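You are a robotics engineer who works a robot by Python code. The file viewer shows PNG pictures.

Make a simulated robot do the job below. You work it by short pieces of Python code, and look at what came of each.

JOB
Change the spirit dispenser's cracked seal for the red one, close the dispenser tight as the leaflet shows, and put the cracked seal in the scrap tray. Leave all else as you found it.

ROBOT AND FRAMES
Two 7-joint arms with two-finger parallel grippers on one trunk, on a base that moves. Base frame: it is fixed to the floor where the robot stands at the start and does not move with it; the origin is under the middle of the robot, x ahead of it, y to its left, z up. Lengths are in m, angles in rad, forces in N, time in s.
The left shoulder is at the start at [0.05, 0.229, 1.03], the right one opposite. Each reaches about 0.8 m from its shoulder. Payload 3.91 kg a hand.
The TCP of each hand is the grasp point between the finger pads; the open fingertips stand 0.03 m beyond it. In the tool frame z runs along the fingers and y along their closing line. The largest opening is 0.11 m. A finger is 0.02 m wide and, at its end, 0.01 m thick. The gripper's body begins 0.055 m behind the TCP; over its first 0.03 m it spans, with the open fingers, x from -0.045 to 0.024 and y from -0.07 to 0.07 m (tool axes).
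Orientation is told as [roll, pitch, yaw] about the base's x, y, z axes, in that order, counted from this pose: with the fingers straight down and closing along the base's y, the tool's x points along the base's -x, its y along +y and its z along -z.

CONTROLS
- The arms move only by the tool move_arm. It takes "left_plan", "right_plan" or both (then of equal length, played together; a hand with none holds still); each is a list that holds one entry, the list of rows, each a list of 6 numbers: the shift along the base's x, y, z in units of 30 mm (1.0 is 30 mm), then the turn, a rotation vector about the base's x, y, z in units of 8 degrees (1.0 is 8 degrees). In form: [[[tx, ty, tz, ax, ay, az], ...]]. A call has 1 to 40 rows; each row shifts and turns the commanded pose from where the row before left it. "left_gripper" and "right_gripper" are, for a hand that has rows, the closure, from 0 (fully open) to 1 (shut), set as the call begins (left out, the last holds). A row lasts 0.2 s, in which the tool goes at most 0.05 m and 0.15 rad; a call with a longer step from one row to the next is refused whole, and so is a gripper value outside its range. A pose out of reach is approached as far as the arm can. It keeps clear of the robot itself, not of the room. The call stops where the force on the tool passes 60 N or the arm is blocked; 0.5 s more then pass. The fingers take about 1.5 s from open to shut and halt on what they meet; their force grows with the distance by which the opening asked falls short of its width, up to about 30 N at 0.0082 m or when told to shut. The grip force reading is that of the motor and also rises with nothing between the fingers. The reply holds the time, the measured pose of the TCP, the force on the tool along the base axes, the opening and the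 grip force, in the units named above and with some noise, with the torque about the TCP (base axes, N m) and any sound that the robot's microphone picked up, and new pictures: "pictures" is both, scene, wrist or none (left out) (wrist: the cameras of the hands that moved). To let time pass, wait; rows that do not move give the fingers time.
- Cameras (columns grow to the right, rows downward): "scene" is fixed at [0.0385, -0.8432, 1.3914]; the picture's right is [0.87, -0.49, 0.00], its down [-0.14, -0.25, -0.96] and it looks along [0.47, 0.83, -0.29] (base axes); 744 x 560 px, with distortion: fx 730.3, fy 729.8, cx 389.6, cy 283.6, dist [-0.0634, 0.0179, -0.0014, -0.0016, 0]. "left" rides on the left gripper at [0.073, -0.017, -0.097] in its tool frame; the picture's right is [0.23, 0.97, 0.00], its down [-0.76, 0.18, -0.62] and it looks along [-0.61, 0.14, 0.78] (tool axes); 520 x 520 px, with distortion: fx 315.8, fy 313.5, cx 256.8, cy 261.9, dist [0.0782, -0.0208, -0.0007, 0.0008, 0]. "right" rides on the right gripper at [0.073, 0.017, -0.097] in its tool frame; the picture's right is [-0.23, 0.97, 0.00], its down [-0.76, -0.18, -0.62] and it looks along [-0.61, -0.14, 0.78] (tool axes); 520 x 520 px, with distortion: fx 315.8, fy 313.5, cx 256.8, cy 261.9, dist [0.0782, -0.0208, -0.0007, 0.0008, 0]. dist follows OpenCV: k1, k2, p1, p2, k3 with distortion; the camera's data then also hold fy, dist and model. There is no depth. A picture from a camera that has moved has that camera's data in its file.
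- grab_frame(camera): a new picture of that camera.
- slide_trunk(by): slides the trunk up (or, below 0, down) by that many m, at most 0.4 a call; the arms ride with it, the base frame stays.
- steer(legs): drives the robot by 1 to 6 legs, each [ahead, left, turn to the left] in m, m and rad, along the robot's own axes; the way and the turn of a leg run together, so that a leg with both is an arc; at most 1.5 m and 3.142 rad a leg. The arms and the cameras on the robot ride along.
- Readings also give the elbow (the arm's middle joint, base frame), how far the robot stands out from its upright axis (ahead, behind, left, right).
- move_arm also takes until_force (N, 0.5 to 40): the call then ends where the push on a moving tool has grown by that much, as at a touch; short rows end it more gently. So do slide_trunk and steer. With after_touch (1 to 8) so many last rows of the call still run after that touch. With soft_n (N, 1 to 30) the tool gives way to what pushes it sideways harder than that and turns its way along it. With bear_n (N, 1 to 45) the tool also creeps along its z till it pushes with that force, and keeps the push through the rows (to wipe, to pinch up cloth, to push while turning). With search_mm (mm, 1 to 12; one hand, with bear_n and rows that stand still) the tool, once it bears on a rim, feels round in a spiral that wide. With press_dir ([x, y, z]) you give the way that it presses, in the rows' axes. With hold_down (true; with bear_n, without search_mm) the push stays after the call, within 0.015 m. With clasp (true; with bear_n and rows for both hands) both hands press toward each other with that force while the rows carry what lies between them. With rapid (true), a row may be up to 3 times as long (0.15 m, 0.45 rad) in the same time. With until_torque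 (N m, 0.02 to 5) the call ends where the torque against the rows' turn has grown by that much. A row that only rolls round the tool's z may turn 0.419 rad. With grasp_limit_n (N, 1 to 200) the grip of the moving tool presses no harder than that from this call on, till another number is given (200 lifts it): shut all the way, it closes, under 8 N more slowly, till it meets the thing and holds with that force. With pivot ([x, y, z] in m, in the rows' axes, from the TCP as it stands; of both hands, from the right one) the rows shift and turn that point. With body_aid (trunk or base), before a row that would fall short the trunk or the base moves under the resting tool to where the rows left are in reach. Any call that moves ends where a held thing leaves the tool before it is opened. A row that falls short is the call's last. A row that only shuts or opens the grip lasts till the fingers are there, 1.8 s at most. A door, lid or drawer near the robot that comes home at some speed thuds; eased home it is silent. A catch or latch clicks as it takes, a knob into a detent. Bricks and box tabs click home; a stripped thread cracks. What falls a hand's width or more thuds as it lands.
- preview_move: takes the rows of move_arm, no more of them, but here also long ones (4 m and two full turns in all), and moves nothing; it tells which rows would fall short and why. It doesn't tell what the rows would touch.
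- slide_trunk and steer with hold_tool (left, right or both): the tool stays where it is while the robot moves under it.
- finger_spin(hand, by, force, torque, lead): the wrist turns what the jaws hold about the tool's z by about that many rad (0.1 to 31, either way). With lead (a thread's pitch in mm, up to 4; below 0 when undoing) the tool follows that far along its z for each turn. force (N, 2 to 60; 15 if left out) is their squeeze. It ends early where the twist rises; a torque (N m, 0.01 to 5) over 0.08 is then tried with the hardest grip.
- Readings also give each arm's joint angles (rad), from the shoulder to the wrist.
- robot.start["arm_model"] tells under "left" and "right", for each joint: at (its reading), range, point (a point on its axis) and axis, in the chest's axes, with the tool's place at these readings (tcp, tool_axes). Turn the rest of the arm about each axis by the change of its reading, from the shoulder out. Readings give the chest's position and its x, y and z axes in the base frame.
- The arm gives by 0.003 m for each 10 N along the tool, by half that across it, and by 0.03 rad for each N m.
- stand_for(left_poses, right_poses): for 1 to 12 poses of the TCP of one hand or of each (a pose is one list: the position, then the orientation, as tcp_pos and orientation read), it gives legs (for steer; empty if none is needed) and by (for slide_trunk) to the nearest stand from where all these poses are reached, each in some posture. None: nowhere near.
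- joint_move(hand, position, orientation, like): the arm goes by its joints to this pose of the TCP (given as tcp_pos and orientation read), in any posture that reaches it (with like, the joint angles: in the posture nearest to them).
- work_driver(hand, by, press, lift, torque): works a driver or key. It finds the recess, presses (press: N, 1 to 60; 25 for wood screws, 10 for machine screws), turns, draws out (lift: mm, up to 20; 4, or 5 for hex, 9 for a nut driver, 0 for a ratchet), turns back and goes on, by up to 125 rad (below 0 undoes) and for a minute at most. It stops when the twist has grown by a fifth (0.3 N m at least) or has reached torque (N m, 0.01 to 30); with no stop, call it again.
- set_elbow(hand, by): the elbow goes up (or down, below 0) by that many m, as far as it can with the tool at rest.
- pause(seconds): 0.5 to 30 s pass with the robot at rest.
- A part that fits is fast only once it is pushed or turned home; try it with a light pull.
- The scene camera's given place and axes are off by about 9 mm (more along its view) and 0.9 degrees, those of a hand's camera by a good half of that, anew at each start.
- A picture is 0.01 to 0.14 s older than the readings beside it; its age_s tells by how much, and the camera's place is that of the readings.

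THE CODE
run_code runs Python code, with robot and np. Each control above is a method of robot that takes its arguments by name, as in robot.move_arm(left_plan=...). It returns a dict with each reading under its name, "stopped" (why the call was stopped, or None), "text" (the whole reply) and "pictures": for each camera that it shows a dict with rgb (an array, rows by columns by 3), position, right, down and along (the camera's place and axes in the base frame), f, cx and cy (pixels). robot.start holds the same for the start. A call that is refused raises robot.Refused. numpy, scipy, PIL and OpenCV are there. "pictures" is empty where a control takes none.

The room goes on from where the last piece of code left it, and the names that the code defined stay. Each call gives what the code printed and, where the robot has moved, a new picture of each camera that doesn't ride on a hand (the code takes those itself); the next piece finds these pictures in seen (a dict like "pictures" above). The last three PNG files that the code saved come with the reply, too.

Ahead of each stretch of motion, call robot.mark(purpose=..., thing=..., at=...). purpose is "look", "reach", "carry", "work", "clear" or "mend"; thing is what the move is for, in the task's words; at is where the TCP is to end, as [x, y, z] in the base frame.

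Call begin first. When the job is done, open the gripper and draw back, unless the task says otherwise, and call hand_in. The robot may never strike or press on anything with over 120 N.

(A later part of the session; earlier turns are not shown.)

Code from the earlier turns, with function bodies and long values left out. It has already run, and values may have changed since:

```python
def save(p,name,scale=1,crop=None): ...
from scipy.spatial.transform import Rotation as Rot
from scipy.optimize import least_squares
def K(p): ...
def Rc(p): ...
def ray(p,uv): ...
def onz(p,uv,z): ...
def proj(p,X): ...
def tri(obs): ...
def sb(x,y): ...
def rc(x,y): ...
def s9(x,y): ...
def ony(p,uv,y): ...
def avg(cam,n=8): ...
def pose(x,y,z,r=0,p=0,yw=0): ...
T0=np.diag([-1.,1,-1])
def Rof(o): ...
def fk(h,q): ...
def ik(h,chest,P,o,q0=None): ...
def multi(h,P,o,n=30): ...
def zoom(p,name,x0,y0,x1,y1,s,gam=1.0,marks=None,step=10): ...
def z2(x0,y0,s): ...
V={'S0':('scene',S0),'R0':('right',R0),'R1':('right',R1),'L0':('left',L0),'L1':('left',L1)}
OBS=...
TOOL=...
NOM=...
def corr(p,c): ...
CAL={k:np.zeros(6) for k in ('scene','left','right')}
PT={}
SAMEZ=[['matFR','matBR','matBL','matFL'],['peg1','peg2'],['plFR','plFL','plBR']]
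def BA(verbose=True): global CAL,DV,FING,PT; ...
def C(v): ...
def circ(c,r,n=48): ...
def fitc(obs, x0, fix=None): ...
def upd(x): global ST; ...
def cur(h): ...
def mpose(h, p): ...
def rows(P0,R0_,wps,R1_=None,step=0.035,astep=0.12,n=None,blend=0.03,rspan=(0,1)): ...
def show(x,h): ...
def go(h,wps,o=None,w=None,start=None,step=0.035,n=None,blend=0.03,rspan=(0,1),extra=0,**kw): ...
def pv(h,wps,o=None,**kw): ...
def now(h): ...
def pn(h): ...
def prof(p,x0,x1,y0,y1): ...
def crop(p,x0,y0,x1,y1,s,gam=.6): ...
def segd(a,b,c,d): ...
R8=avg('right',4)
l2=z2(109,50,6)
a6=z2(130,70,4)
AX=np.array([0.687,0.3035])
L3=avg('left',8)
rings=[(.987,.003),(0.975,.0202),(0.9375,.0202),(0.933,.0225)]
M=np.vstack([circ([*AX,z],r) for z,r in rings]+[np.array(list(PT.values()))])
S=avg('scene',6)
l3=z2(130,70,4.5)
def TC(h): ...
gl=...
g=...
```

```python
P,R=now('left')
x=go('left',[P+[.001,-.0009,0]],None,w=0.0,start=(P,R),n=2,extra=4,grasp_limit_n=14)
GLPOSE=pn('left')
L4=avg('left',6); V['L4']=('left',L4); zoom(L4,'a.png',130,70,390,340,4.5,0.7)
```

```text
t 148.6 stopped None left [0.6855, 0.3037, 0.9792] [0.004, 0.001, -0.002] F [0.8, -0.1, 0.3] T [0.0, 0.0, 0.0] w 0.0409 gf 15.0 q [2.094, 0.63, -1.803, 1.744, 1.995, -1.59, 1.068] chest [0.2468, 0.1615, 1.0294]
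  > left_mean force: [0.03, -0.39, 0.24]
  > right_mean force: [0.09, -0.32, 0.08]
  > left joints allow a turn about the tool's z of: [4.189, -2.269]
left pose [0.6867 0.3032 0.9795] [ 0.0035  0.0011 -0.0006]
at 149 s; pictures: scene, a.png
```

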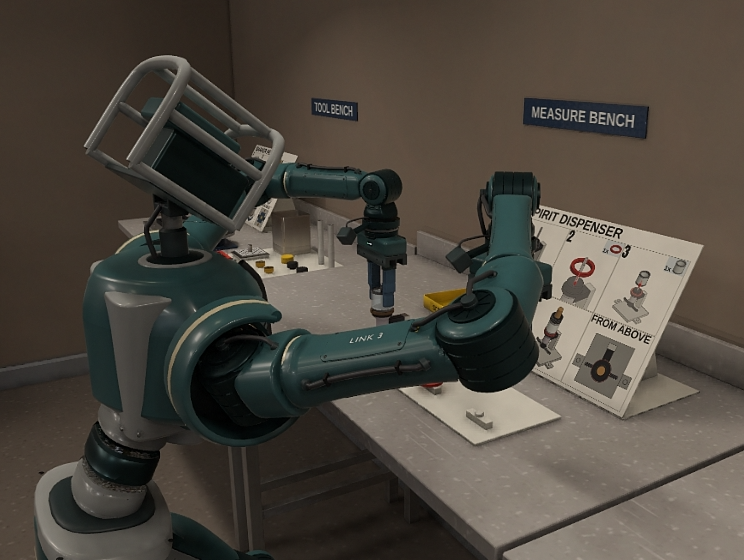

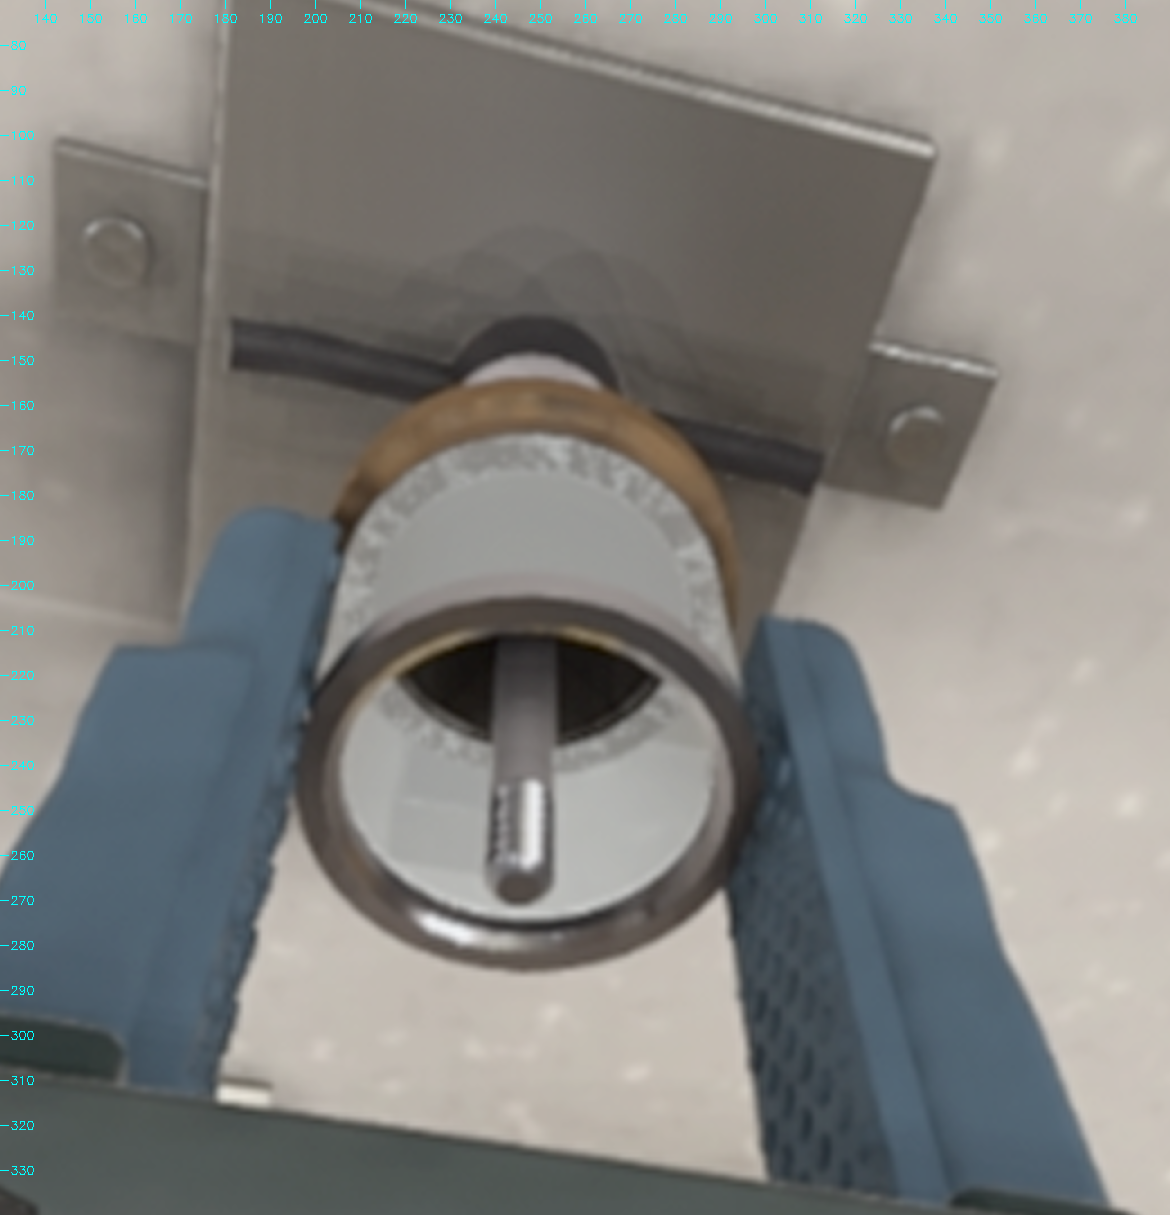

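```python
GS=np.array([0.745,0.108])
robot.mark(purpose='carry',thing="dispenser's glass",at=[*GS,0.896])
P,R=now('left')
x=go('left',[P+[0,0,.066]],None,start=(P,R),n=6,until_force=10)
pn('left')
L5=avg('left',6); V['L5']=('left',L5); zoom(L5,'a.png',130,50,390,320,4,0.7)
S6=avg('scene',10); zoom(corr(S6,CAL['scene']),'b.png',345,240,430,335,10,0.7)
pv('left',[(.715,.22,1.04),(*GS,.95),(*GS,.90)],(0,0,0))
```

```text
t 151.7 stopped None left [0.6863, 0.3038, 1.0472] [0.004, 0.001, -0.002] F [0.3, -0.9, -0.2] T [0.02, 0.01, 0.0] w 0.0409 gf 14.7 q [2.189, 0.586, -1.749, 1.62, 2.087, -1.721, 1.025] chest [0.2467, 0.1615, 1.0292]
  > left joints allow a turn about the tool's z of: [4.014, -2.269]
left pose [0.688  0.303  1.0455] [ 0.0033  0.0034 -0.0018]
every row is in reach
at 152 s; pictures: scene, a.png, b.png
```

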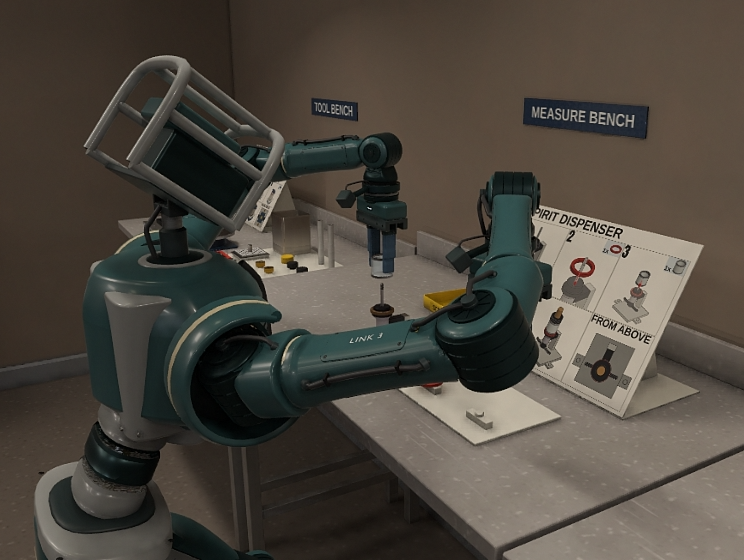

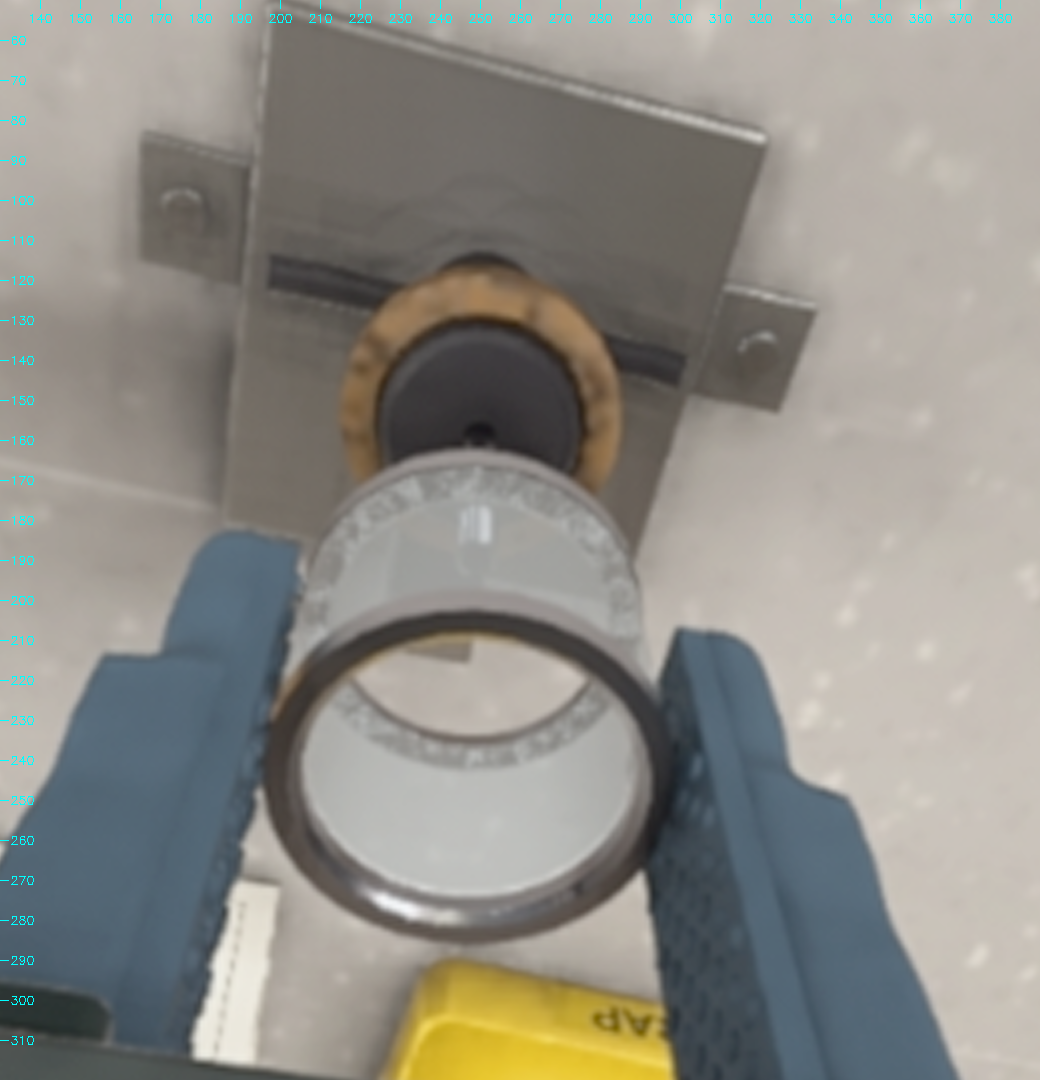

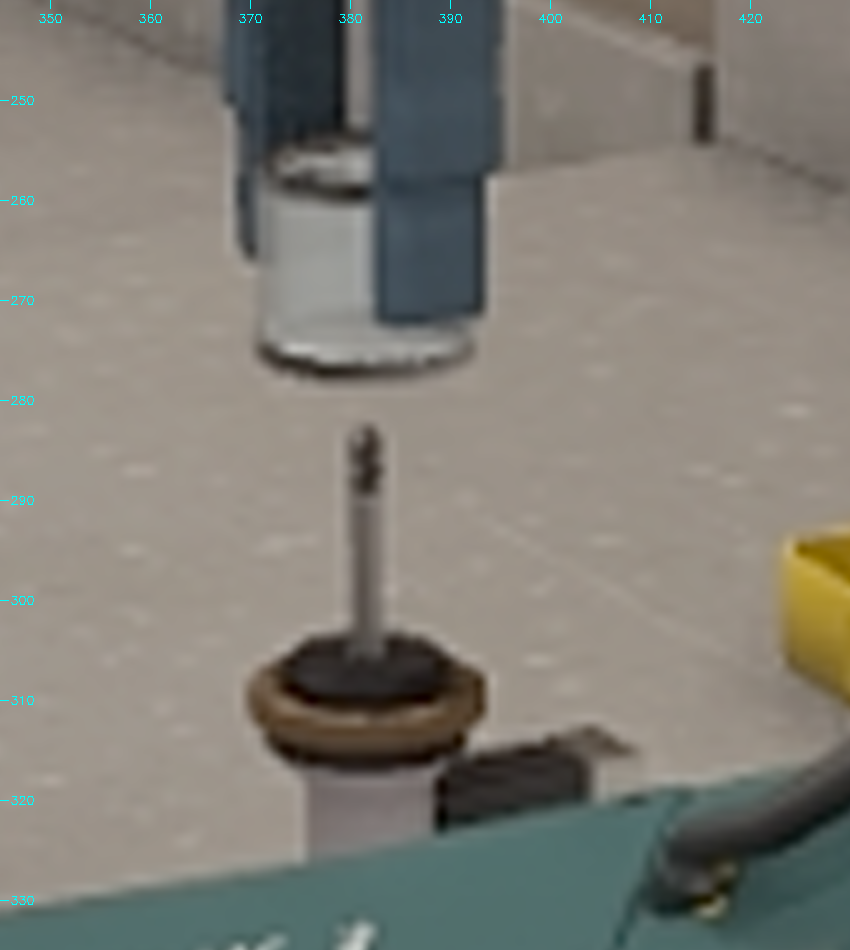

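```python
x=go('left',[(.712,.225,1.042),(*GS,.96),(*GS,.906)],(0,0,0),start=now('left'),blend=.06)
P,R=pn('left')
x=upd(robot.move_arm(left_plan=[[[0,0,-.0025/.03,0,0,0]]*7],until_force=3)); show(x,'left')
GSPOSE=pn('left')
L6=avg('left',6); V['L6']=('left',L6); save(L6,'a.png',2)
```

```text
t 154.4 stopped None left [0.744, 0.1088, 0.9041] [0.004, 0.001, -0.002] F [-0.1, 0.4, -0.6] T [-0.02, 0.01, 0.01] w 0.0409 gf 14.4 q [1.881, -0.014, -1.838, 1.154, 1.965, -1.463, 1.105] chest [0.2458, 0.1617, 1.03]
  > left joints allow a turn about the tool's z of: [4.014, -2.269]
left pose [0.7437 0.1099 0.9043] [0.0026 0.0007 0.    ]
t 155.9 stopped stopped in row 5 (left hand): the force on the tool changed by as much as was asked; the commanded pose now lies on the row's line, as far along as the tool got left [0.7445, 0.1083, 0.8981] [0.004, 0.001, -0.002] F [-0.5, 0.5, 1.2] T [0.05, 0.0, -0.01] w 0.0409 gf 14.6 q [1.869, -0.014, -1.84, 1.155, 1.955, -1.456, 1.107] chest [0.2457, 0.1617, 1.0299]
  > left joints allow a turn about the tool's z of: [4.014, -2.269]
  > stopped in row 5 (left hand): the force on the tool changed by as much as was asked; the commanded pose now lies on the row's line, as far along as the tool got
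left pose [0.7467 0.1077 0.8972] [ 0.0022 -0.0008 -0.0004]
at 156 s; pictures: scene, a.png
```

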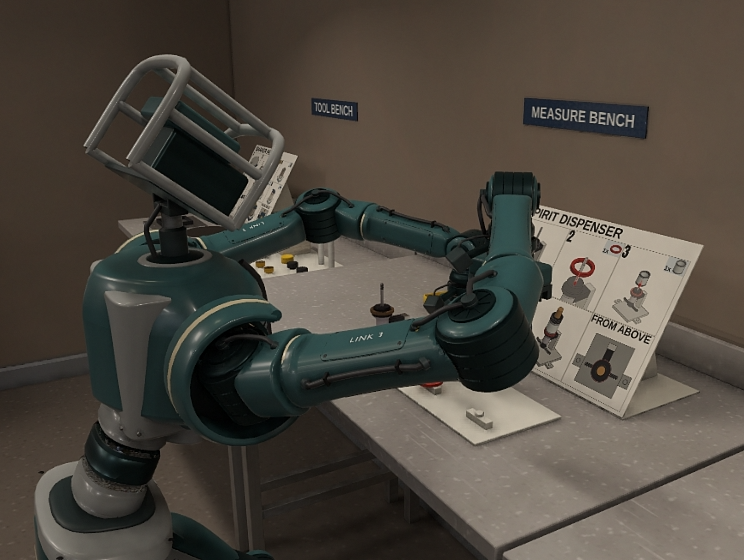

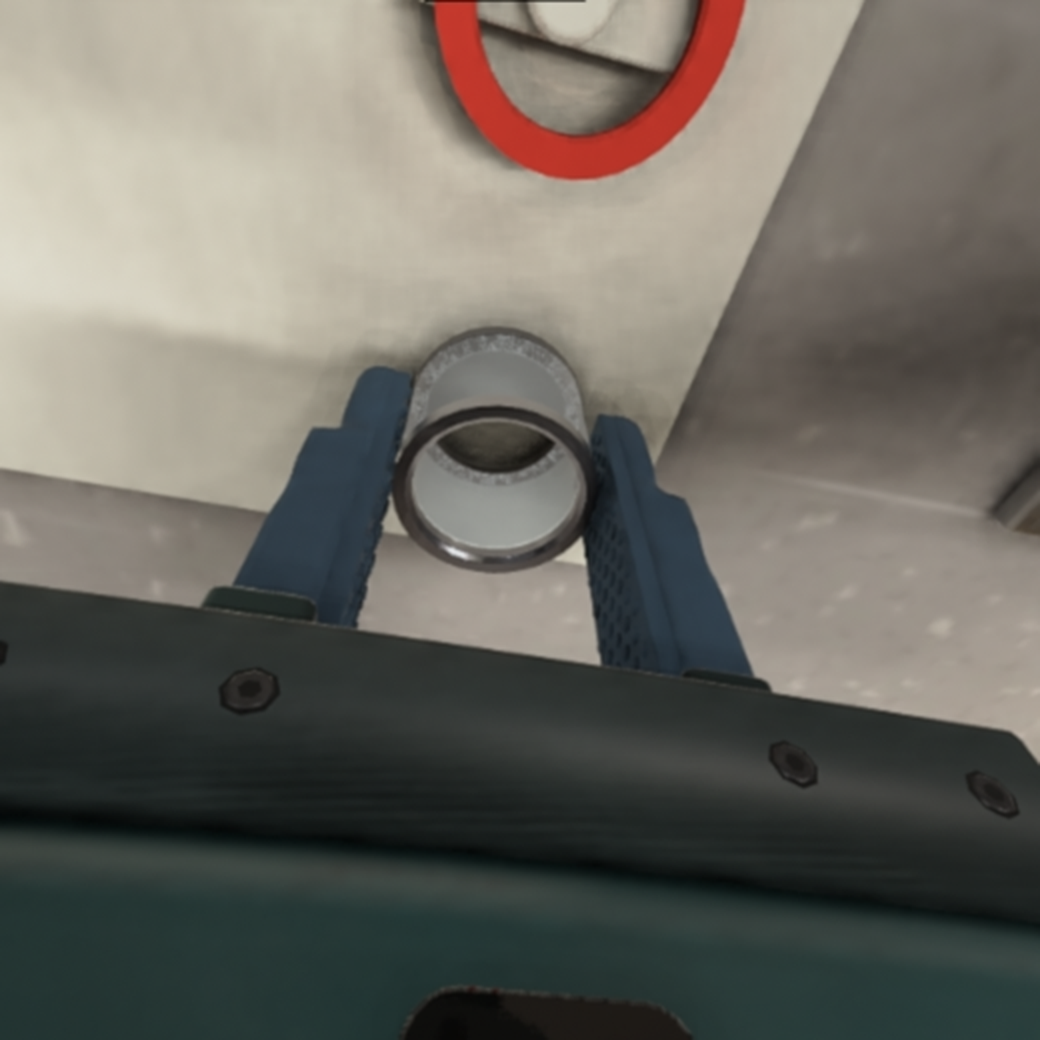

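```python
def est(h):
    P,R=now(h); P2,R2=cur(h)
    return (P+P2)/2,Rot.from_matrix([R,R2]).mean().as_matrix()
GSP=np.array([0.745,0.1084,0.8976])
robot.mark(purpose='clear',thing="dispenser's glass",at=[*GS,0.94])
x=upd(robot.move_arm(left_plan=[[[0]*6]*2+[[0,0,.35,0,0,0],[0,0,.55,0,0,0],[0,0,.6,0,0,0]]],left_gripper=1-.062/.11)); show(x,'left')
L7=avg('left',6); V['L7']=('left',L7)
robot.mark(purpose='reach',thing='cracked seal',at=[*AX,0.956])
x=go('left',[(.725,.16,1.0),(.695,.25,1.042),(*AX,1.042),(*AX,.972)],None,start=(GSP+[0,0,.045],np.eye(3)),blend=.04)
pn('left')
L8=avg('left',8); V['L8']=('left',L8)
rings=[(.986,.003),(0.935,.0225),(0.929,.0225),(0.935,.0165)]
M=np.vstack([circ([*AX,z],r) for z,r in rings]+[np.array(list(PT.values()))])
zoom(C('L8'),'a.png',130,70,390,340,4.5,0.7,proj(C('L8'),M)); save(L7,'b.png',2)
```

```text
t 157.8 stopped None left [0.7456, 0.1058, 0.9444] [0.004, 0.0, -0.002] F [-0.4, 0.1, 0.7] T [0.0, -0.01, -0.01] w 0.0619 gf 0.1 q [1.925, -0.024, -1.782, 1.1, 1.983, -1.548, 1.082] chest [0.2458, 0.1617, 1.03]
  > left joints allow a turn about the tool's z of: [4.014, -2.269]
t 160.6 stopped None left [0.6861, 0.3064, 0.9755] [0.004, 0.001, -0.002] F [0.8, -0.4, 0.2] T [-0.03, 0.0, 0.02] w 0.0619 gf 0.2 q [2.072, 0.642, -1.787, 1.756, 1.976, -1.593, 1.077] chest [0.2462, 0.1623, 1.0293]
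  > left joints allow a turn about the tool's z of: [4.189, -2.269]
left pose [0.6853 0.3062 0.9739] [ 0.003   0.0015 -0.001 ]
at 161 s; pictures: scene, a.png, b.png
```

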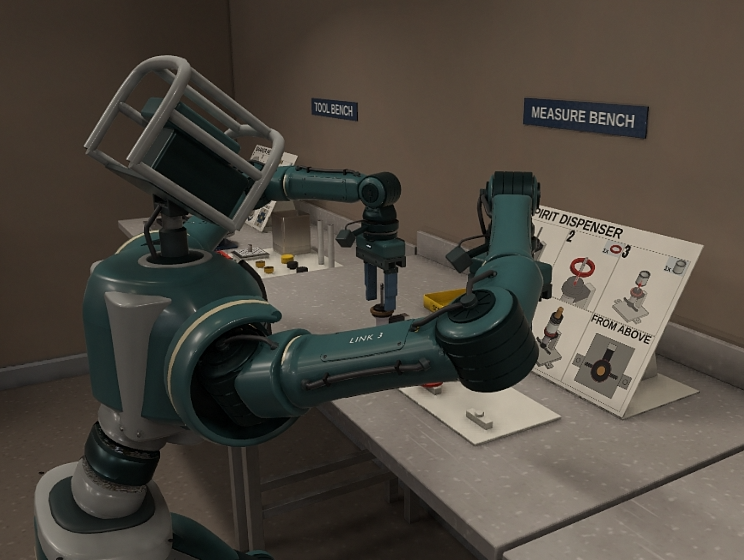

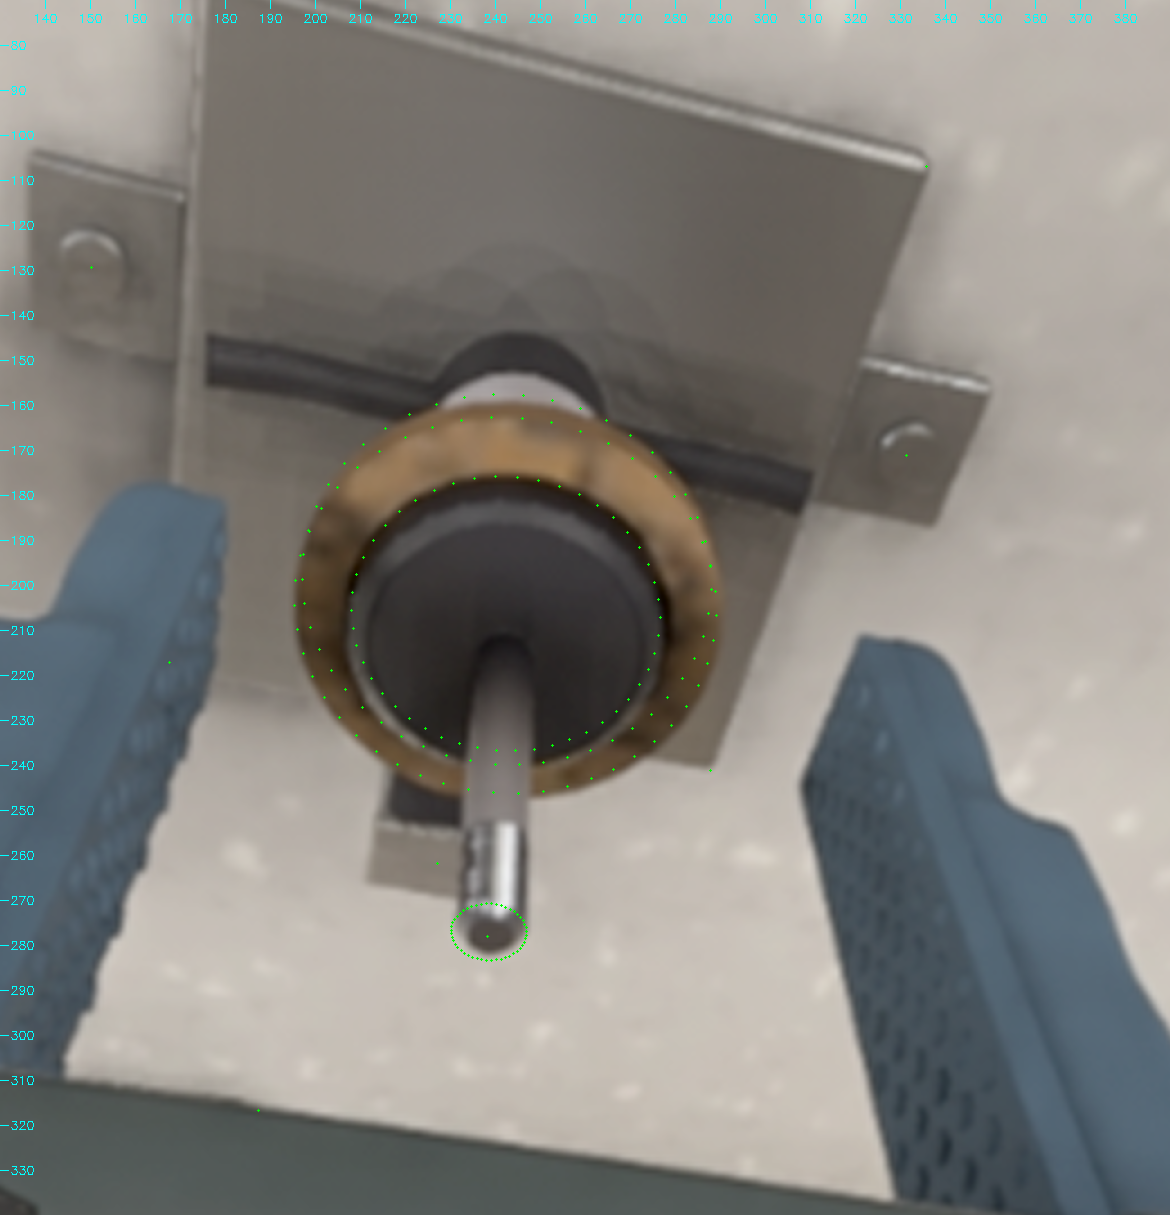

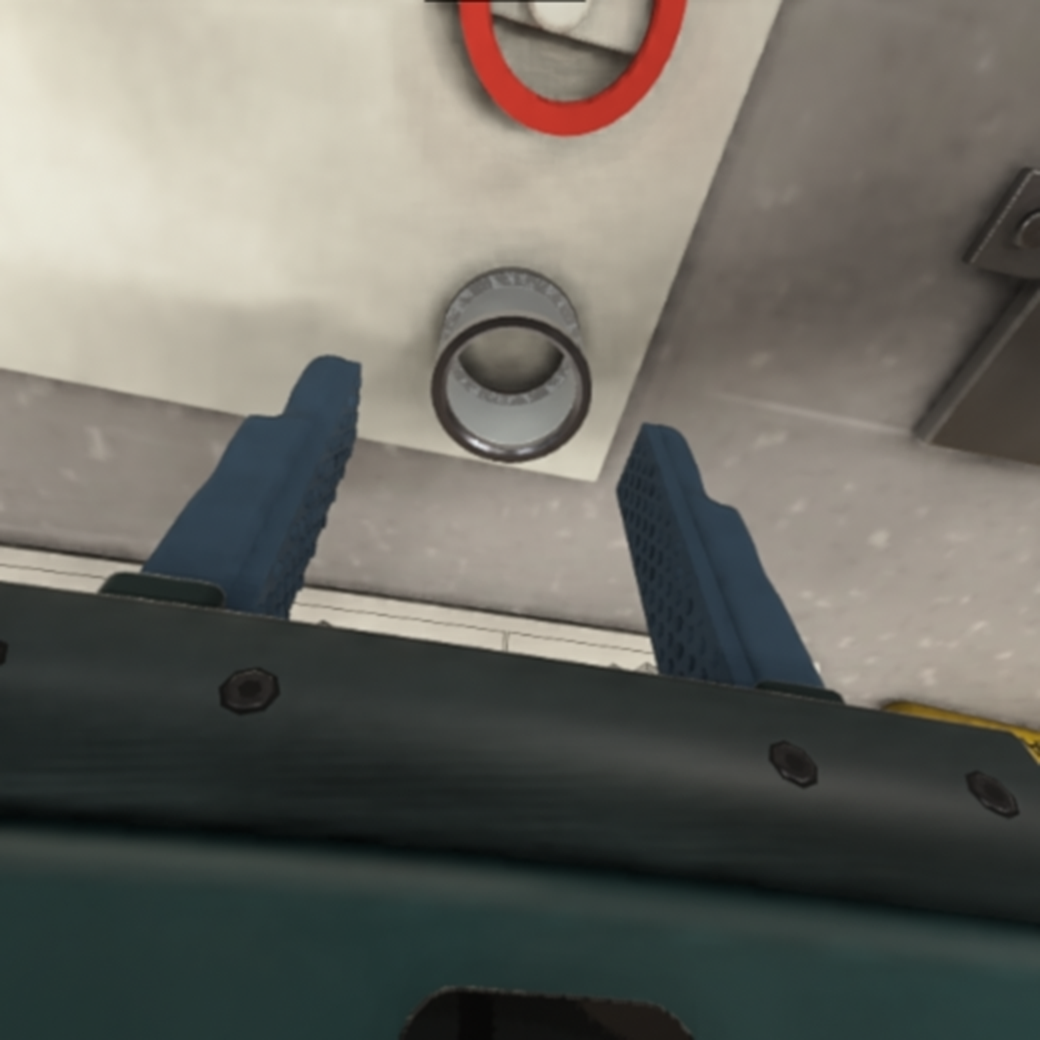

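```python
import inspect
l5=z2(130,50,4)
OBS['plFL']['L8']=l3(929,163); OBS['scrR']['L8']=l3(91,265); OBS['scrL']['L8']=l3(908,456); OBS['rod']['L8']=l3(491,934); OBS['plBL']['L8']=l3(713,769)
OBS['plFL']['L4']=l3(939,150); OBS['scrR']['L4']=l3(117,250); OBS['scrL']['L4']=l3(916,439); OBS['rod']['L4']=l3(518,886)
OBS['plFL']['L5']=l5(767,136); OBS['scrR']['L5']=l5(182,210); OBS['scrL']['L5']=l5(758,353)
OBS['matBL']['L7']=(599/2-.25,480/2-.25); OBS['plBR']['L7']=(926/2-.25,440/2-.25)
TCPR={'R1':[0.6642,0.1673,1.1535],'R2':[0.6856,0.3023,1.0452],'R3':[0.6874,0.3037,1.006],'R5':[0.688,0.3027,1.0077],'R6':[0.6869,0.3013,1.0103],'R7':[0.6882,0.3038,1.0157],'R8':[0.6614,-0.1018,1.0314],
 'L1':[0.5459,0.5219,1.0688],'L2':[0.6638,0.3347,1.0844],'L3':[0.6873,0.3036,0.9784],'L4':[0.6855,0.3037,0.9792],'L5':[0.6863,0.3038,1.0472],'L7':[0.7456,0.1058,0.9444],'L8':[0.6861,0.3064,0.9755]}
def tpose(v,dv=None):
    h,p=V[v]; return mpose(h,corr(p,DV.get(v,np.zeros(6)) if dv is None else dv))
def BA(verbose=True):
    global CAL,PT,DV,FING
    names=list(OBS); cams=['scene','left','right']; vs=[v for v in V if V[v][0]!='scene' and any(v in OBS[n] for n in names)]
    X0=[PT[n] if n in PT else tri([(V[v][1],uv) for v,uv in OBS[n].items()])[0] for n in names]
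    x0=np.r_[np.concatenate([CAL[k] for k in cams]),np.concatenate([DV.get(v,np.zeros(6)) for v in vs]),FING,np.ravel(X0)]
    def un(x):
        c={k:x[6*i:6*i+6] for i,k in enumerate(cams)}; dv={v:x[18+6*i:24+6*i] for i,v in enumerate(vs)}
        o=18+6*len(vs); return c,dv,x[o:o+3],dict(zip(names,x[o+3:].reshape(-1,3)))
    NS={v:[n for n in names if v in OBS[n]] for v in V}; UV={v:np.array([OBS[n][v] for n in NS[v]]) for v in V}
    def f(x,det=False):
        c,dv,fg,P=un(x); r=[]; D={}
        for v,(k,p) in V.items():
            ns=NS[v]
            if not ns: continue
            q=corr(p,c[k]+dv.get(v,0)); e=proj(q,[P[n] for n in ns])-UV[v]; r.append(e.ravel()/.4); D[v]=dict(zip(ns,e.round(1).tolist()))
        for h in TOOL:
            X=np.array([t[0] for t in TOOL[h]],float); X=X+np.c_[np.sign(X[:,0])*fg[0],np.sign(X[:,1])*fg[1],np.ones(len(X))*fg[2]]
            e=proj(corr(NOM[h],c[h]),X)-np.array([t[1] for t in TOOL[h]]); r.append(e.ravel()/.6); D[h]=e.round(1).tolist()
        r.append(fg/np.array([.001,.0007,.001]))
        r.append(c['scene']/np.r_[[.006]*3,[.01]*3])
        for h in ('left','right'): r.append(c[h]/np.r_[[.003]*3,[.006]*3])
        for v in vs:
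            r.append(dv[v]/np.r_[[.0008]*3,[.0012]*3])
            if v in TCPR: r.append((tpose(v,dv[v])[0]-TCPR[v])/.0008)
        for g in SAMEZ:
            z=np.array([P[n][2] for n in g]); r.append((z-z.mean())/.0003)
        return D if det else np.concatenate(r)
    s=least_squares(f,x0,x_scale=1e-3,loss='soft_l1',f_scale=2,max_nfev=12)
    CAL,DV,FING,PT=un(s.x)
    print('cost',s.cost,'fing',FING)
    if verbose:
        print(CAL)
        for n in PT: print(n,PT[n])
        for k,v in f(s.x,True).items(): print(k,v)
BA()
for v in ['R3','R5','R6','R7','L3','L4','L5','L7','L8']: P,R=tpose(v); print(v,P,Rot.from_matrix(R@T0).as_euler('xyz'))
```

```text
cost 63.65836938071574 fing [-0.0004  0.0009  0.0001]
{'scene': array([ 0.0065, -0.0029,  0.0007, -0.0054,  0.0043,  0.0042]), 'left': array([0.0033, 0.0019, 0.001 , 0.0056, 0.0029, 0.0025]), 'right': array([ 0.0001, -0.0034, -0.0018,  0.0056, -0.0035, -0.0052])}
matFR [ 0.6232 -0.0864  0.8533]
matBR [ 0.7924 -0.0863  0.8534]
matBL [0.7919 0.1534 0.8534]
matFL [0.6229 0.1526 0.8533]
peg2 [ 0.6671 -0.037   0.8708]
peg1 [0.6674 0.103  0.8711]
red [0.6678 0.1062 0.8691]
plFR [0.6488 0.2541 0.8545]
plFL [0.6485 0.3525 0.8543]
plBR [0.7517 0.2543 0.8544]
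cork [0.6873 0.3032 1.014 ]
post [0.7381 0.303  0.914 ]
leafL [0.865  0.2803 0.8537]
scrR [0.687  0.2411 0.857 ]
scrL [0.6873 0.3648 0.8561]
plBL [0.7522 0.3526 0.8545]
rod [0.6873 0.3032 0.9861]
S0 {'matFR': [0.2, -0.1], 'matBR': [0.0, -0.0], 'matBL': [-0.1, 0.2], 'matFL': [0.2, -0.4], 'peg2': [0.0, -0.3], 'peg1': [0.0, 0.6], 'red': [-0.3, 0.2], 'plFR': [-0.2, -0.1], 'plFL': [0.0, -0.2], 'plBR': [0.1, 0.2], 'cork': [0.2, 0.1], 'post': [-1.0, 0.2], 'leafL': [0.3, -0.1], 'rod': [0.1, -0.1]}
R0 {'matFR': [-0.1, 0.1], 'matBR': [-0.2, -0.3], 'matBL': [0.1, 0.0], 'peg2': [0.0, -0.1], 'peg1': [0.0, -0.1], 'red': [-0.1, 0.2]}
R1 {'matFR': [0.0, -0.1], 'matBR': [0.1, 0.1], 'matBL': [0.4, 0.1], 'matFL': [-0.2, -0.1], 'peg2': [-0.3, -0.0], 'peg1': [0.1, 0.2], 'red': [0.0, 0.0], 'plFR': [-0.1, -0.5], 'plFL': [-0.2, -0.4], 'plBR': [-0.1, 0.0], 'cork': [0.0, 0.2], 'post': [-0.1, 0.3], 'leafL': [0.1, -0.1], 'scrR': [0.0, -0.0], 'scrL': [0.1, 0.3]}
L1 {'plFL': [-0.2, 0.2]}
R2 {'matBL': [0.2, -0.4], 'matFL': [0.1, -0.0], 'peg1': [-0.0, -0.1], 'plFR': [-0.4, 0.2], 'plFL': [0.2, -0.2], 'cork': [0.2, 0.1], 'leafL': [-0.3, 0.1], 'scrR': [0.0, 0.3], 'scrL': [-0.6, -0.3], 'plBL': [0.3, 0.1]}
R3 {'matBL': [-0.1, 0.5], 'plFR': [0.6, 0.0], 'cork': [-0.2, -0.1], 'plBL': [0.2, -0.1]}
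R5 {'matBL': [0.0, -0.1], 'plFR': [0.4, 0.2], 'plBL': [-0.2, -0.1]}
R6 {'plFL': [0.0, -0.0], 'plBR': [0.1, 0.5], 'scrR': [0.0, -0.6], 'scrL': [0.0, 0.4]}
R7 {'plFL': [-0.0, 0.0], 'plBR': [-0.2, -0.1], 'scrR': [0.1, -0.2], 'scrL': [-0.1, 0.4]}
L2 {'matBL': [-0.1, -0.4], 'plFR': [0.3, -0.7], 'plFL': [0.0, 0.0], 'leafL': [0.3, -0.1], 'scrR': [0.1, 0.3], 'scrL': [0.3, 0.3], 'plBL': [-0.2, 0.1], 'rod': [-0.3, 0.1]}
R8 {'matFR': [0.1, -0.0], 'matBL': [-0.2, -0.2], 'peg2': [0.1, 0.1]}
L3 {'plFL': [-0.0, -0.1], 'scrR': [-0.1, 0.2], 'scrL': [0.1, -0.2], 'rod': [0.0, -0.1]}
L4 {'plFL': [-0.2, 0.1], 'scrR': [-0.2, 0.0], 'scrL': [0.0, -0.2], 'rod': [0.3, 0.0]}
L5 {'plFL': [-0.0, -0.0], 'scrR': [0.2, -0.1], 'scrL': [-0.2, -0.1]}
L7 {'matBL': [-0.0, 0.3], 'plBR': [0.1, -0.2]}
L8 {'plFL': [0.1, 0.2], 'scrR': [0.2, 0.0], 'scrL': [0.1, -0.3], 'plBL': [-0.3, -0.0], 'rod': [-0.1, -0.1]}
right [[-0.4, 0.3], [0.1, 0.3], [0.5, -0.0], [-0.4, -1.0], [0.2, -0.4], [0.4, 0.4], [-0.2, 0.1]]
left [[-0.1, -0.1], [-0.0, 0.1], [-0.7, -0.1], [-0.1, -0.0], [0.1, 0.2], [0.5, 0.3], [0.0, 0.1]]
R3 [0.688  0.3045 1.0062] [ 0.0004 -0.0025 -0.7013]
R5 [0.6878 0.3027 1.0072] [ 0.0067 -0.0085 -0.6761]
R6 [0.6873 0.3025 1.0102] [ 0.0065 -0.0041  0.7176]
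R7 [0.6884 0.3036 1.0147] [0.0095 0.     0.7189]
L3 [0.6861 0.304  0.9783] [ 0.0045  0.0005 -0.0016]
L4 [0.6864 0.3037 0.9794] [ 0.0029  0.001  -0.0004]
L5 [0.6867 0.3033 1.046 ] [ 0.0033  0.0038 -0.0017]
L7 [0.7454 0.1068 0.9445] [ 0.0042 -0.0002 -0.001 ]
L8 [0.6855 0.3058 0.974 ] [ 0.0031  0.0015 -0.0012]
at 161 s; pictures: none, as the robot has not moved
```

```python
AX=np.array([0.6873,0.3032])
x=go('left',[(*AX,.957)],None,start=tpose('L8'),n=3)
pn('left')
S7=avg('scene',6); zoom(corr(S7,CAL['scene']),'b.png',355,275,420,330,14,0.7)
x=upd(robot.move_arm(left_plan=[[[0]*6]],left_gripper=1.0,grasp_limit_n=12)); show(x,'left')
pn('left')
L9=avg('left',8); V['L9']=('left',L9)
zoom(C('L9'),'a.png',130,70,390,340,4.5,0.7)
S8=avg('scene',6); zoom(corr(S8,CAL['scene']),'c.png',355,275,420,330,14,0.7)
```

```text
t 161.7 stopped None left [0.688, 0.3012, 0.9569] [0.004, 0.001, -0.002] F [0.0, 0.5, 0.3] T [-0.01, -0.02, 0.04] w 0.0619 gf 0.1 q [2.039, 0.635, -1.798, 1.77, 1.946, -1.56, 1.089] chest [0.2462, 0.1623, 1.0293]
  > left joints allow a turn about the tool's z of: [4.189, -2.269]
left pose [0.6875 0.3009 0.956 ] [ 0.0032  0.0007 -0.0027]
t 162.8 stopped None left [0.688, 0.3017, 0.9572] [0.007, 0.002, -0.001] F [-1.8, 4.1, -0.2] T [0.07, 0.04, -0.01] w 0.0455 gf 10.3 q [2.04, 0.632, -1.798, 1.766, 1.946, -1.566, 1.091] chest [0.246, 0.1627, 1.0293]
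  > left_mean force: [-0.08, 1.01, 0.0]
  > right_mean force: [0.11, 0.11, -0.3]
  > left joints allow a turn about the tool's z of: [4.189, -2.269]
left pose [0.6867 0.3013 0.9564] [ 0.0069  0.0027 -0.0001]
at 163 s; pictures: scene, b.png, a.png, c.png
```

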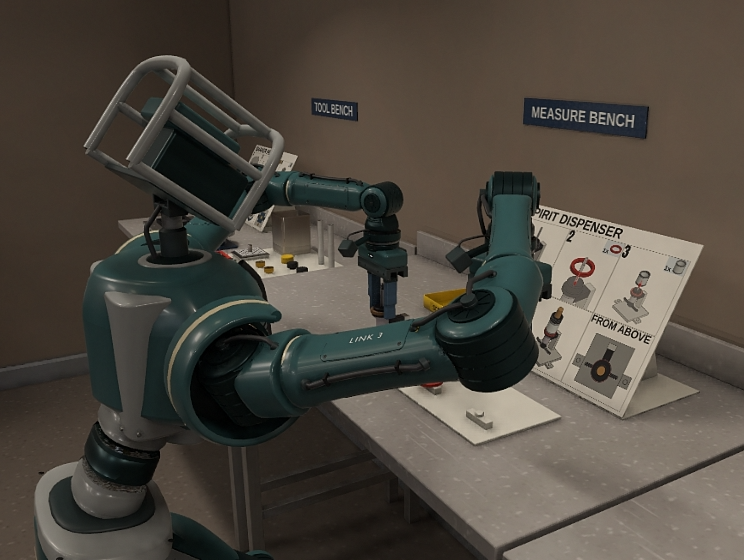

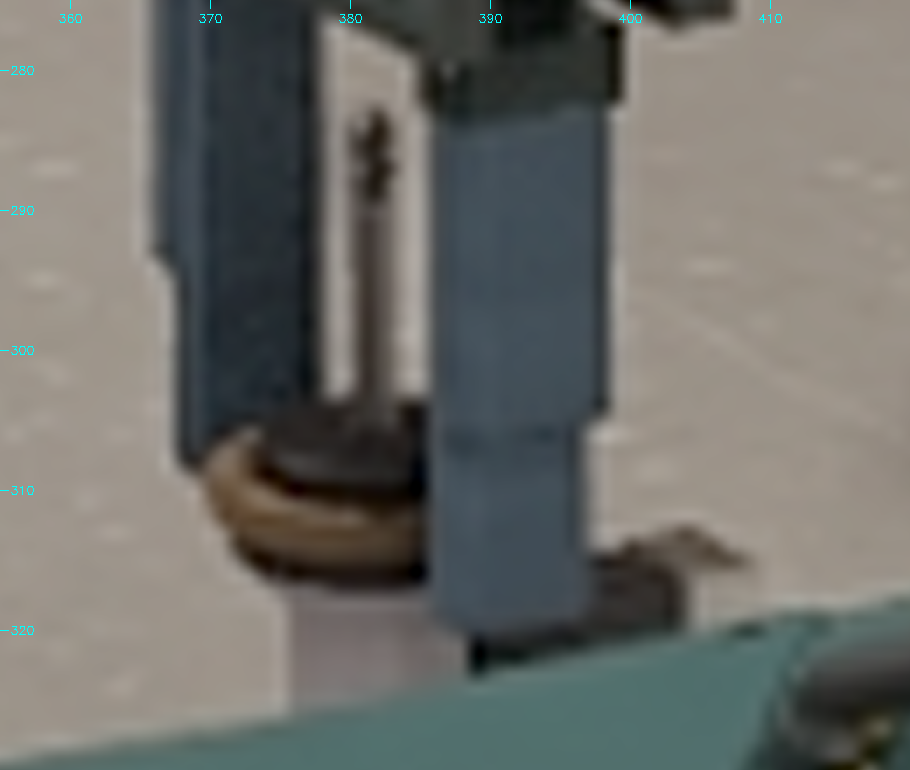

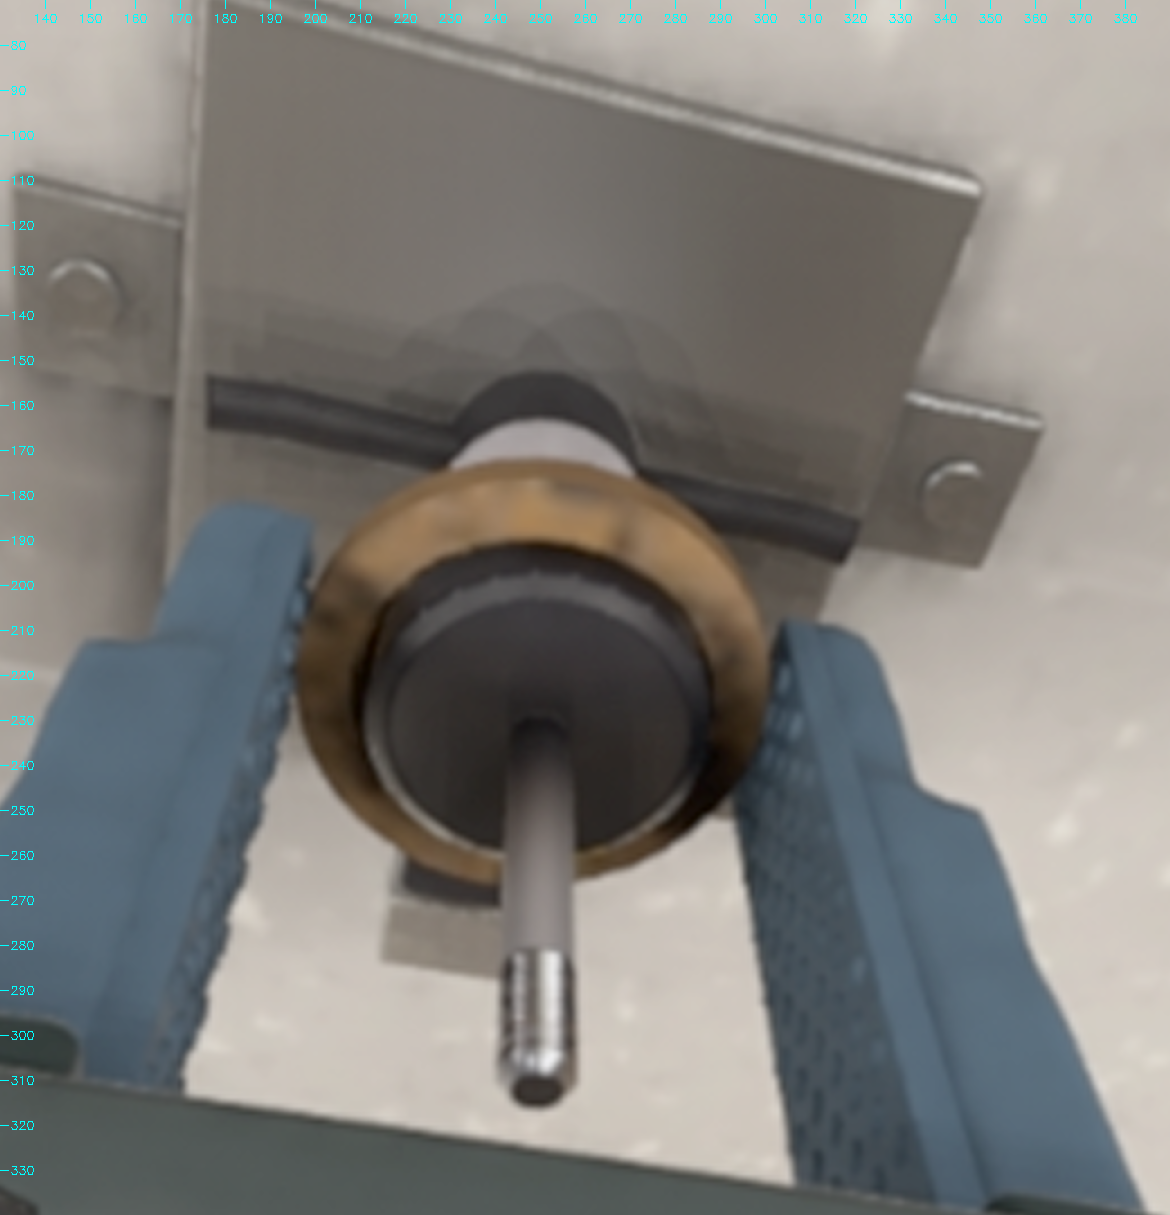

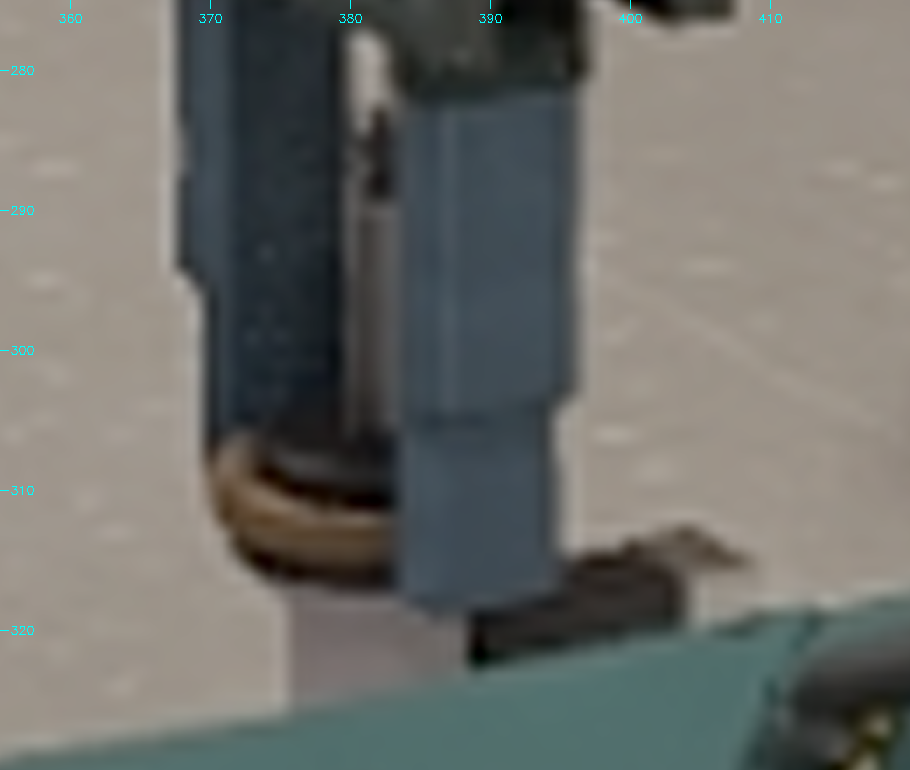

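```python
TR=np.array([0.93,0.402,0.886])
robot.mark(purpose='carry',thing='cracked seal',at=TR.tolist())
rw=[[-.0004/.03,.0016/.03,.002/.03,0,0,0]]+[[0,0,d/.03,0,0,0] for d in (.006,.012,.016,.016,.016)]
x=upd(robot.move_arm(left_plan=[rw],until_force=10)); show(x,'left')
pn('left')
L10=avg('left',8); V['L10']=('left',L10)
zoom(C('L10'),'a.png',130,70,390,340,4.5,0.7)
S9=avg('scene',10); zoom(corr(S9,CAL['scene']),'b.png',355,255,420,330,12,0.7)
pv('left',[(.78,.385,1.03),(.915,.402,.96),TR],(0,-.25,0),blend=.07)
```

```text
t 166.1 stopped None left [0.6876, 0.3011, 1.0218] [0.006, 0.001, -0.002] F [-0.6, -0.4, -0.5] T [0.03, 0.0, -0.01] w 0.0453 gf 9.8 q [2.135, 0.602, -1.738, 1.667, 2.042, -1.689, 1.054] chest [0.2474, 0.1613, 1.0312]
  > left joints allow a turn about the tool's z of: [4.189, -2.269]
left pose [0.6861 0.3001 1.023 ] [ 0.0037  0.0008 -0.0015]
every row is in reach
at 166 s; pictures: scene, a.png, b.png
```

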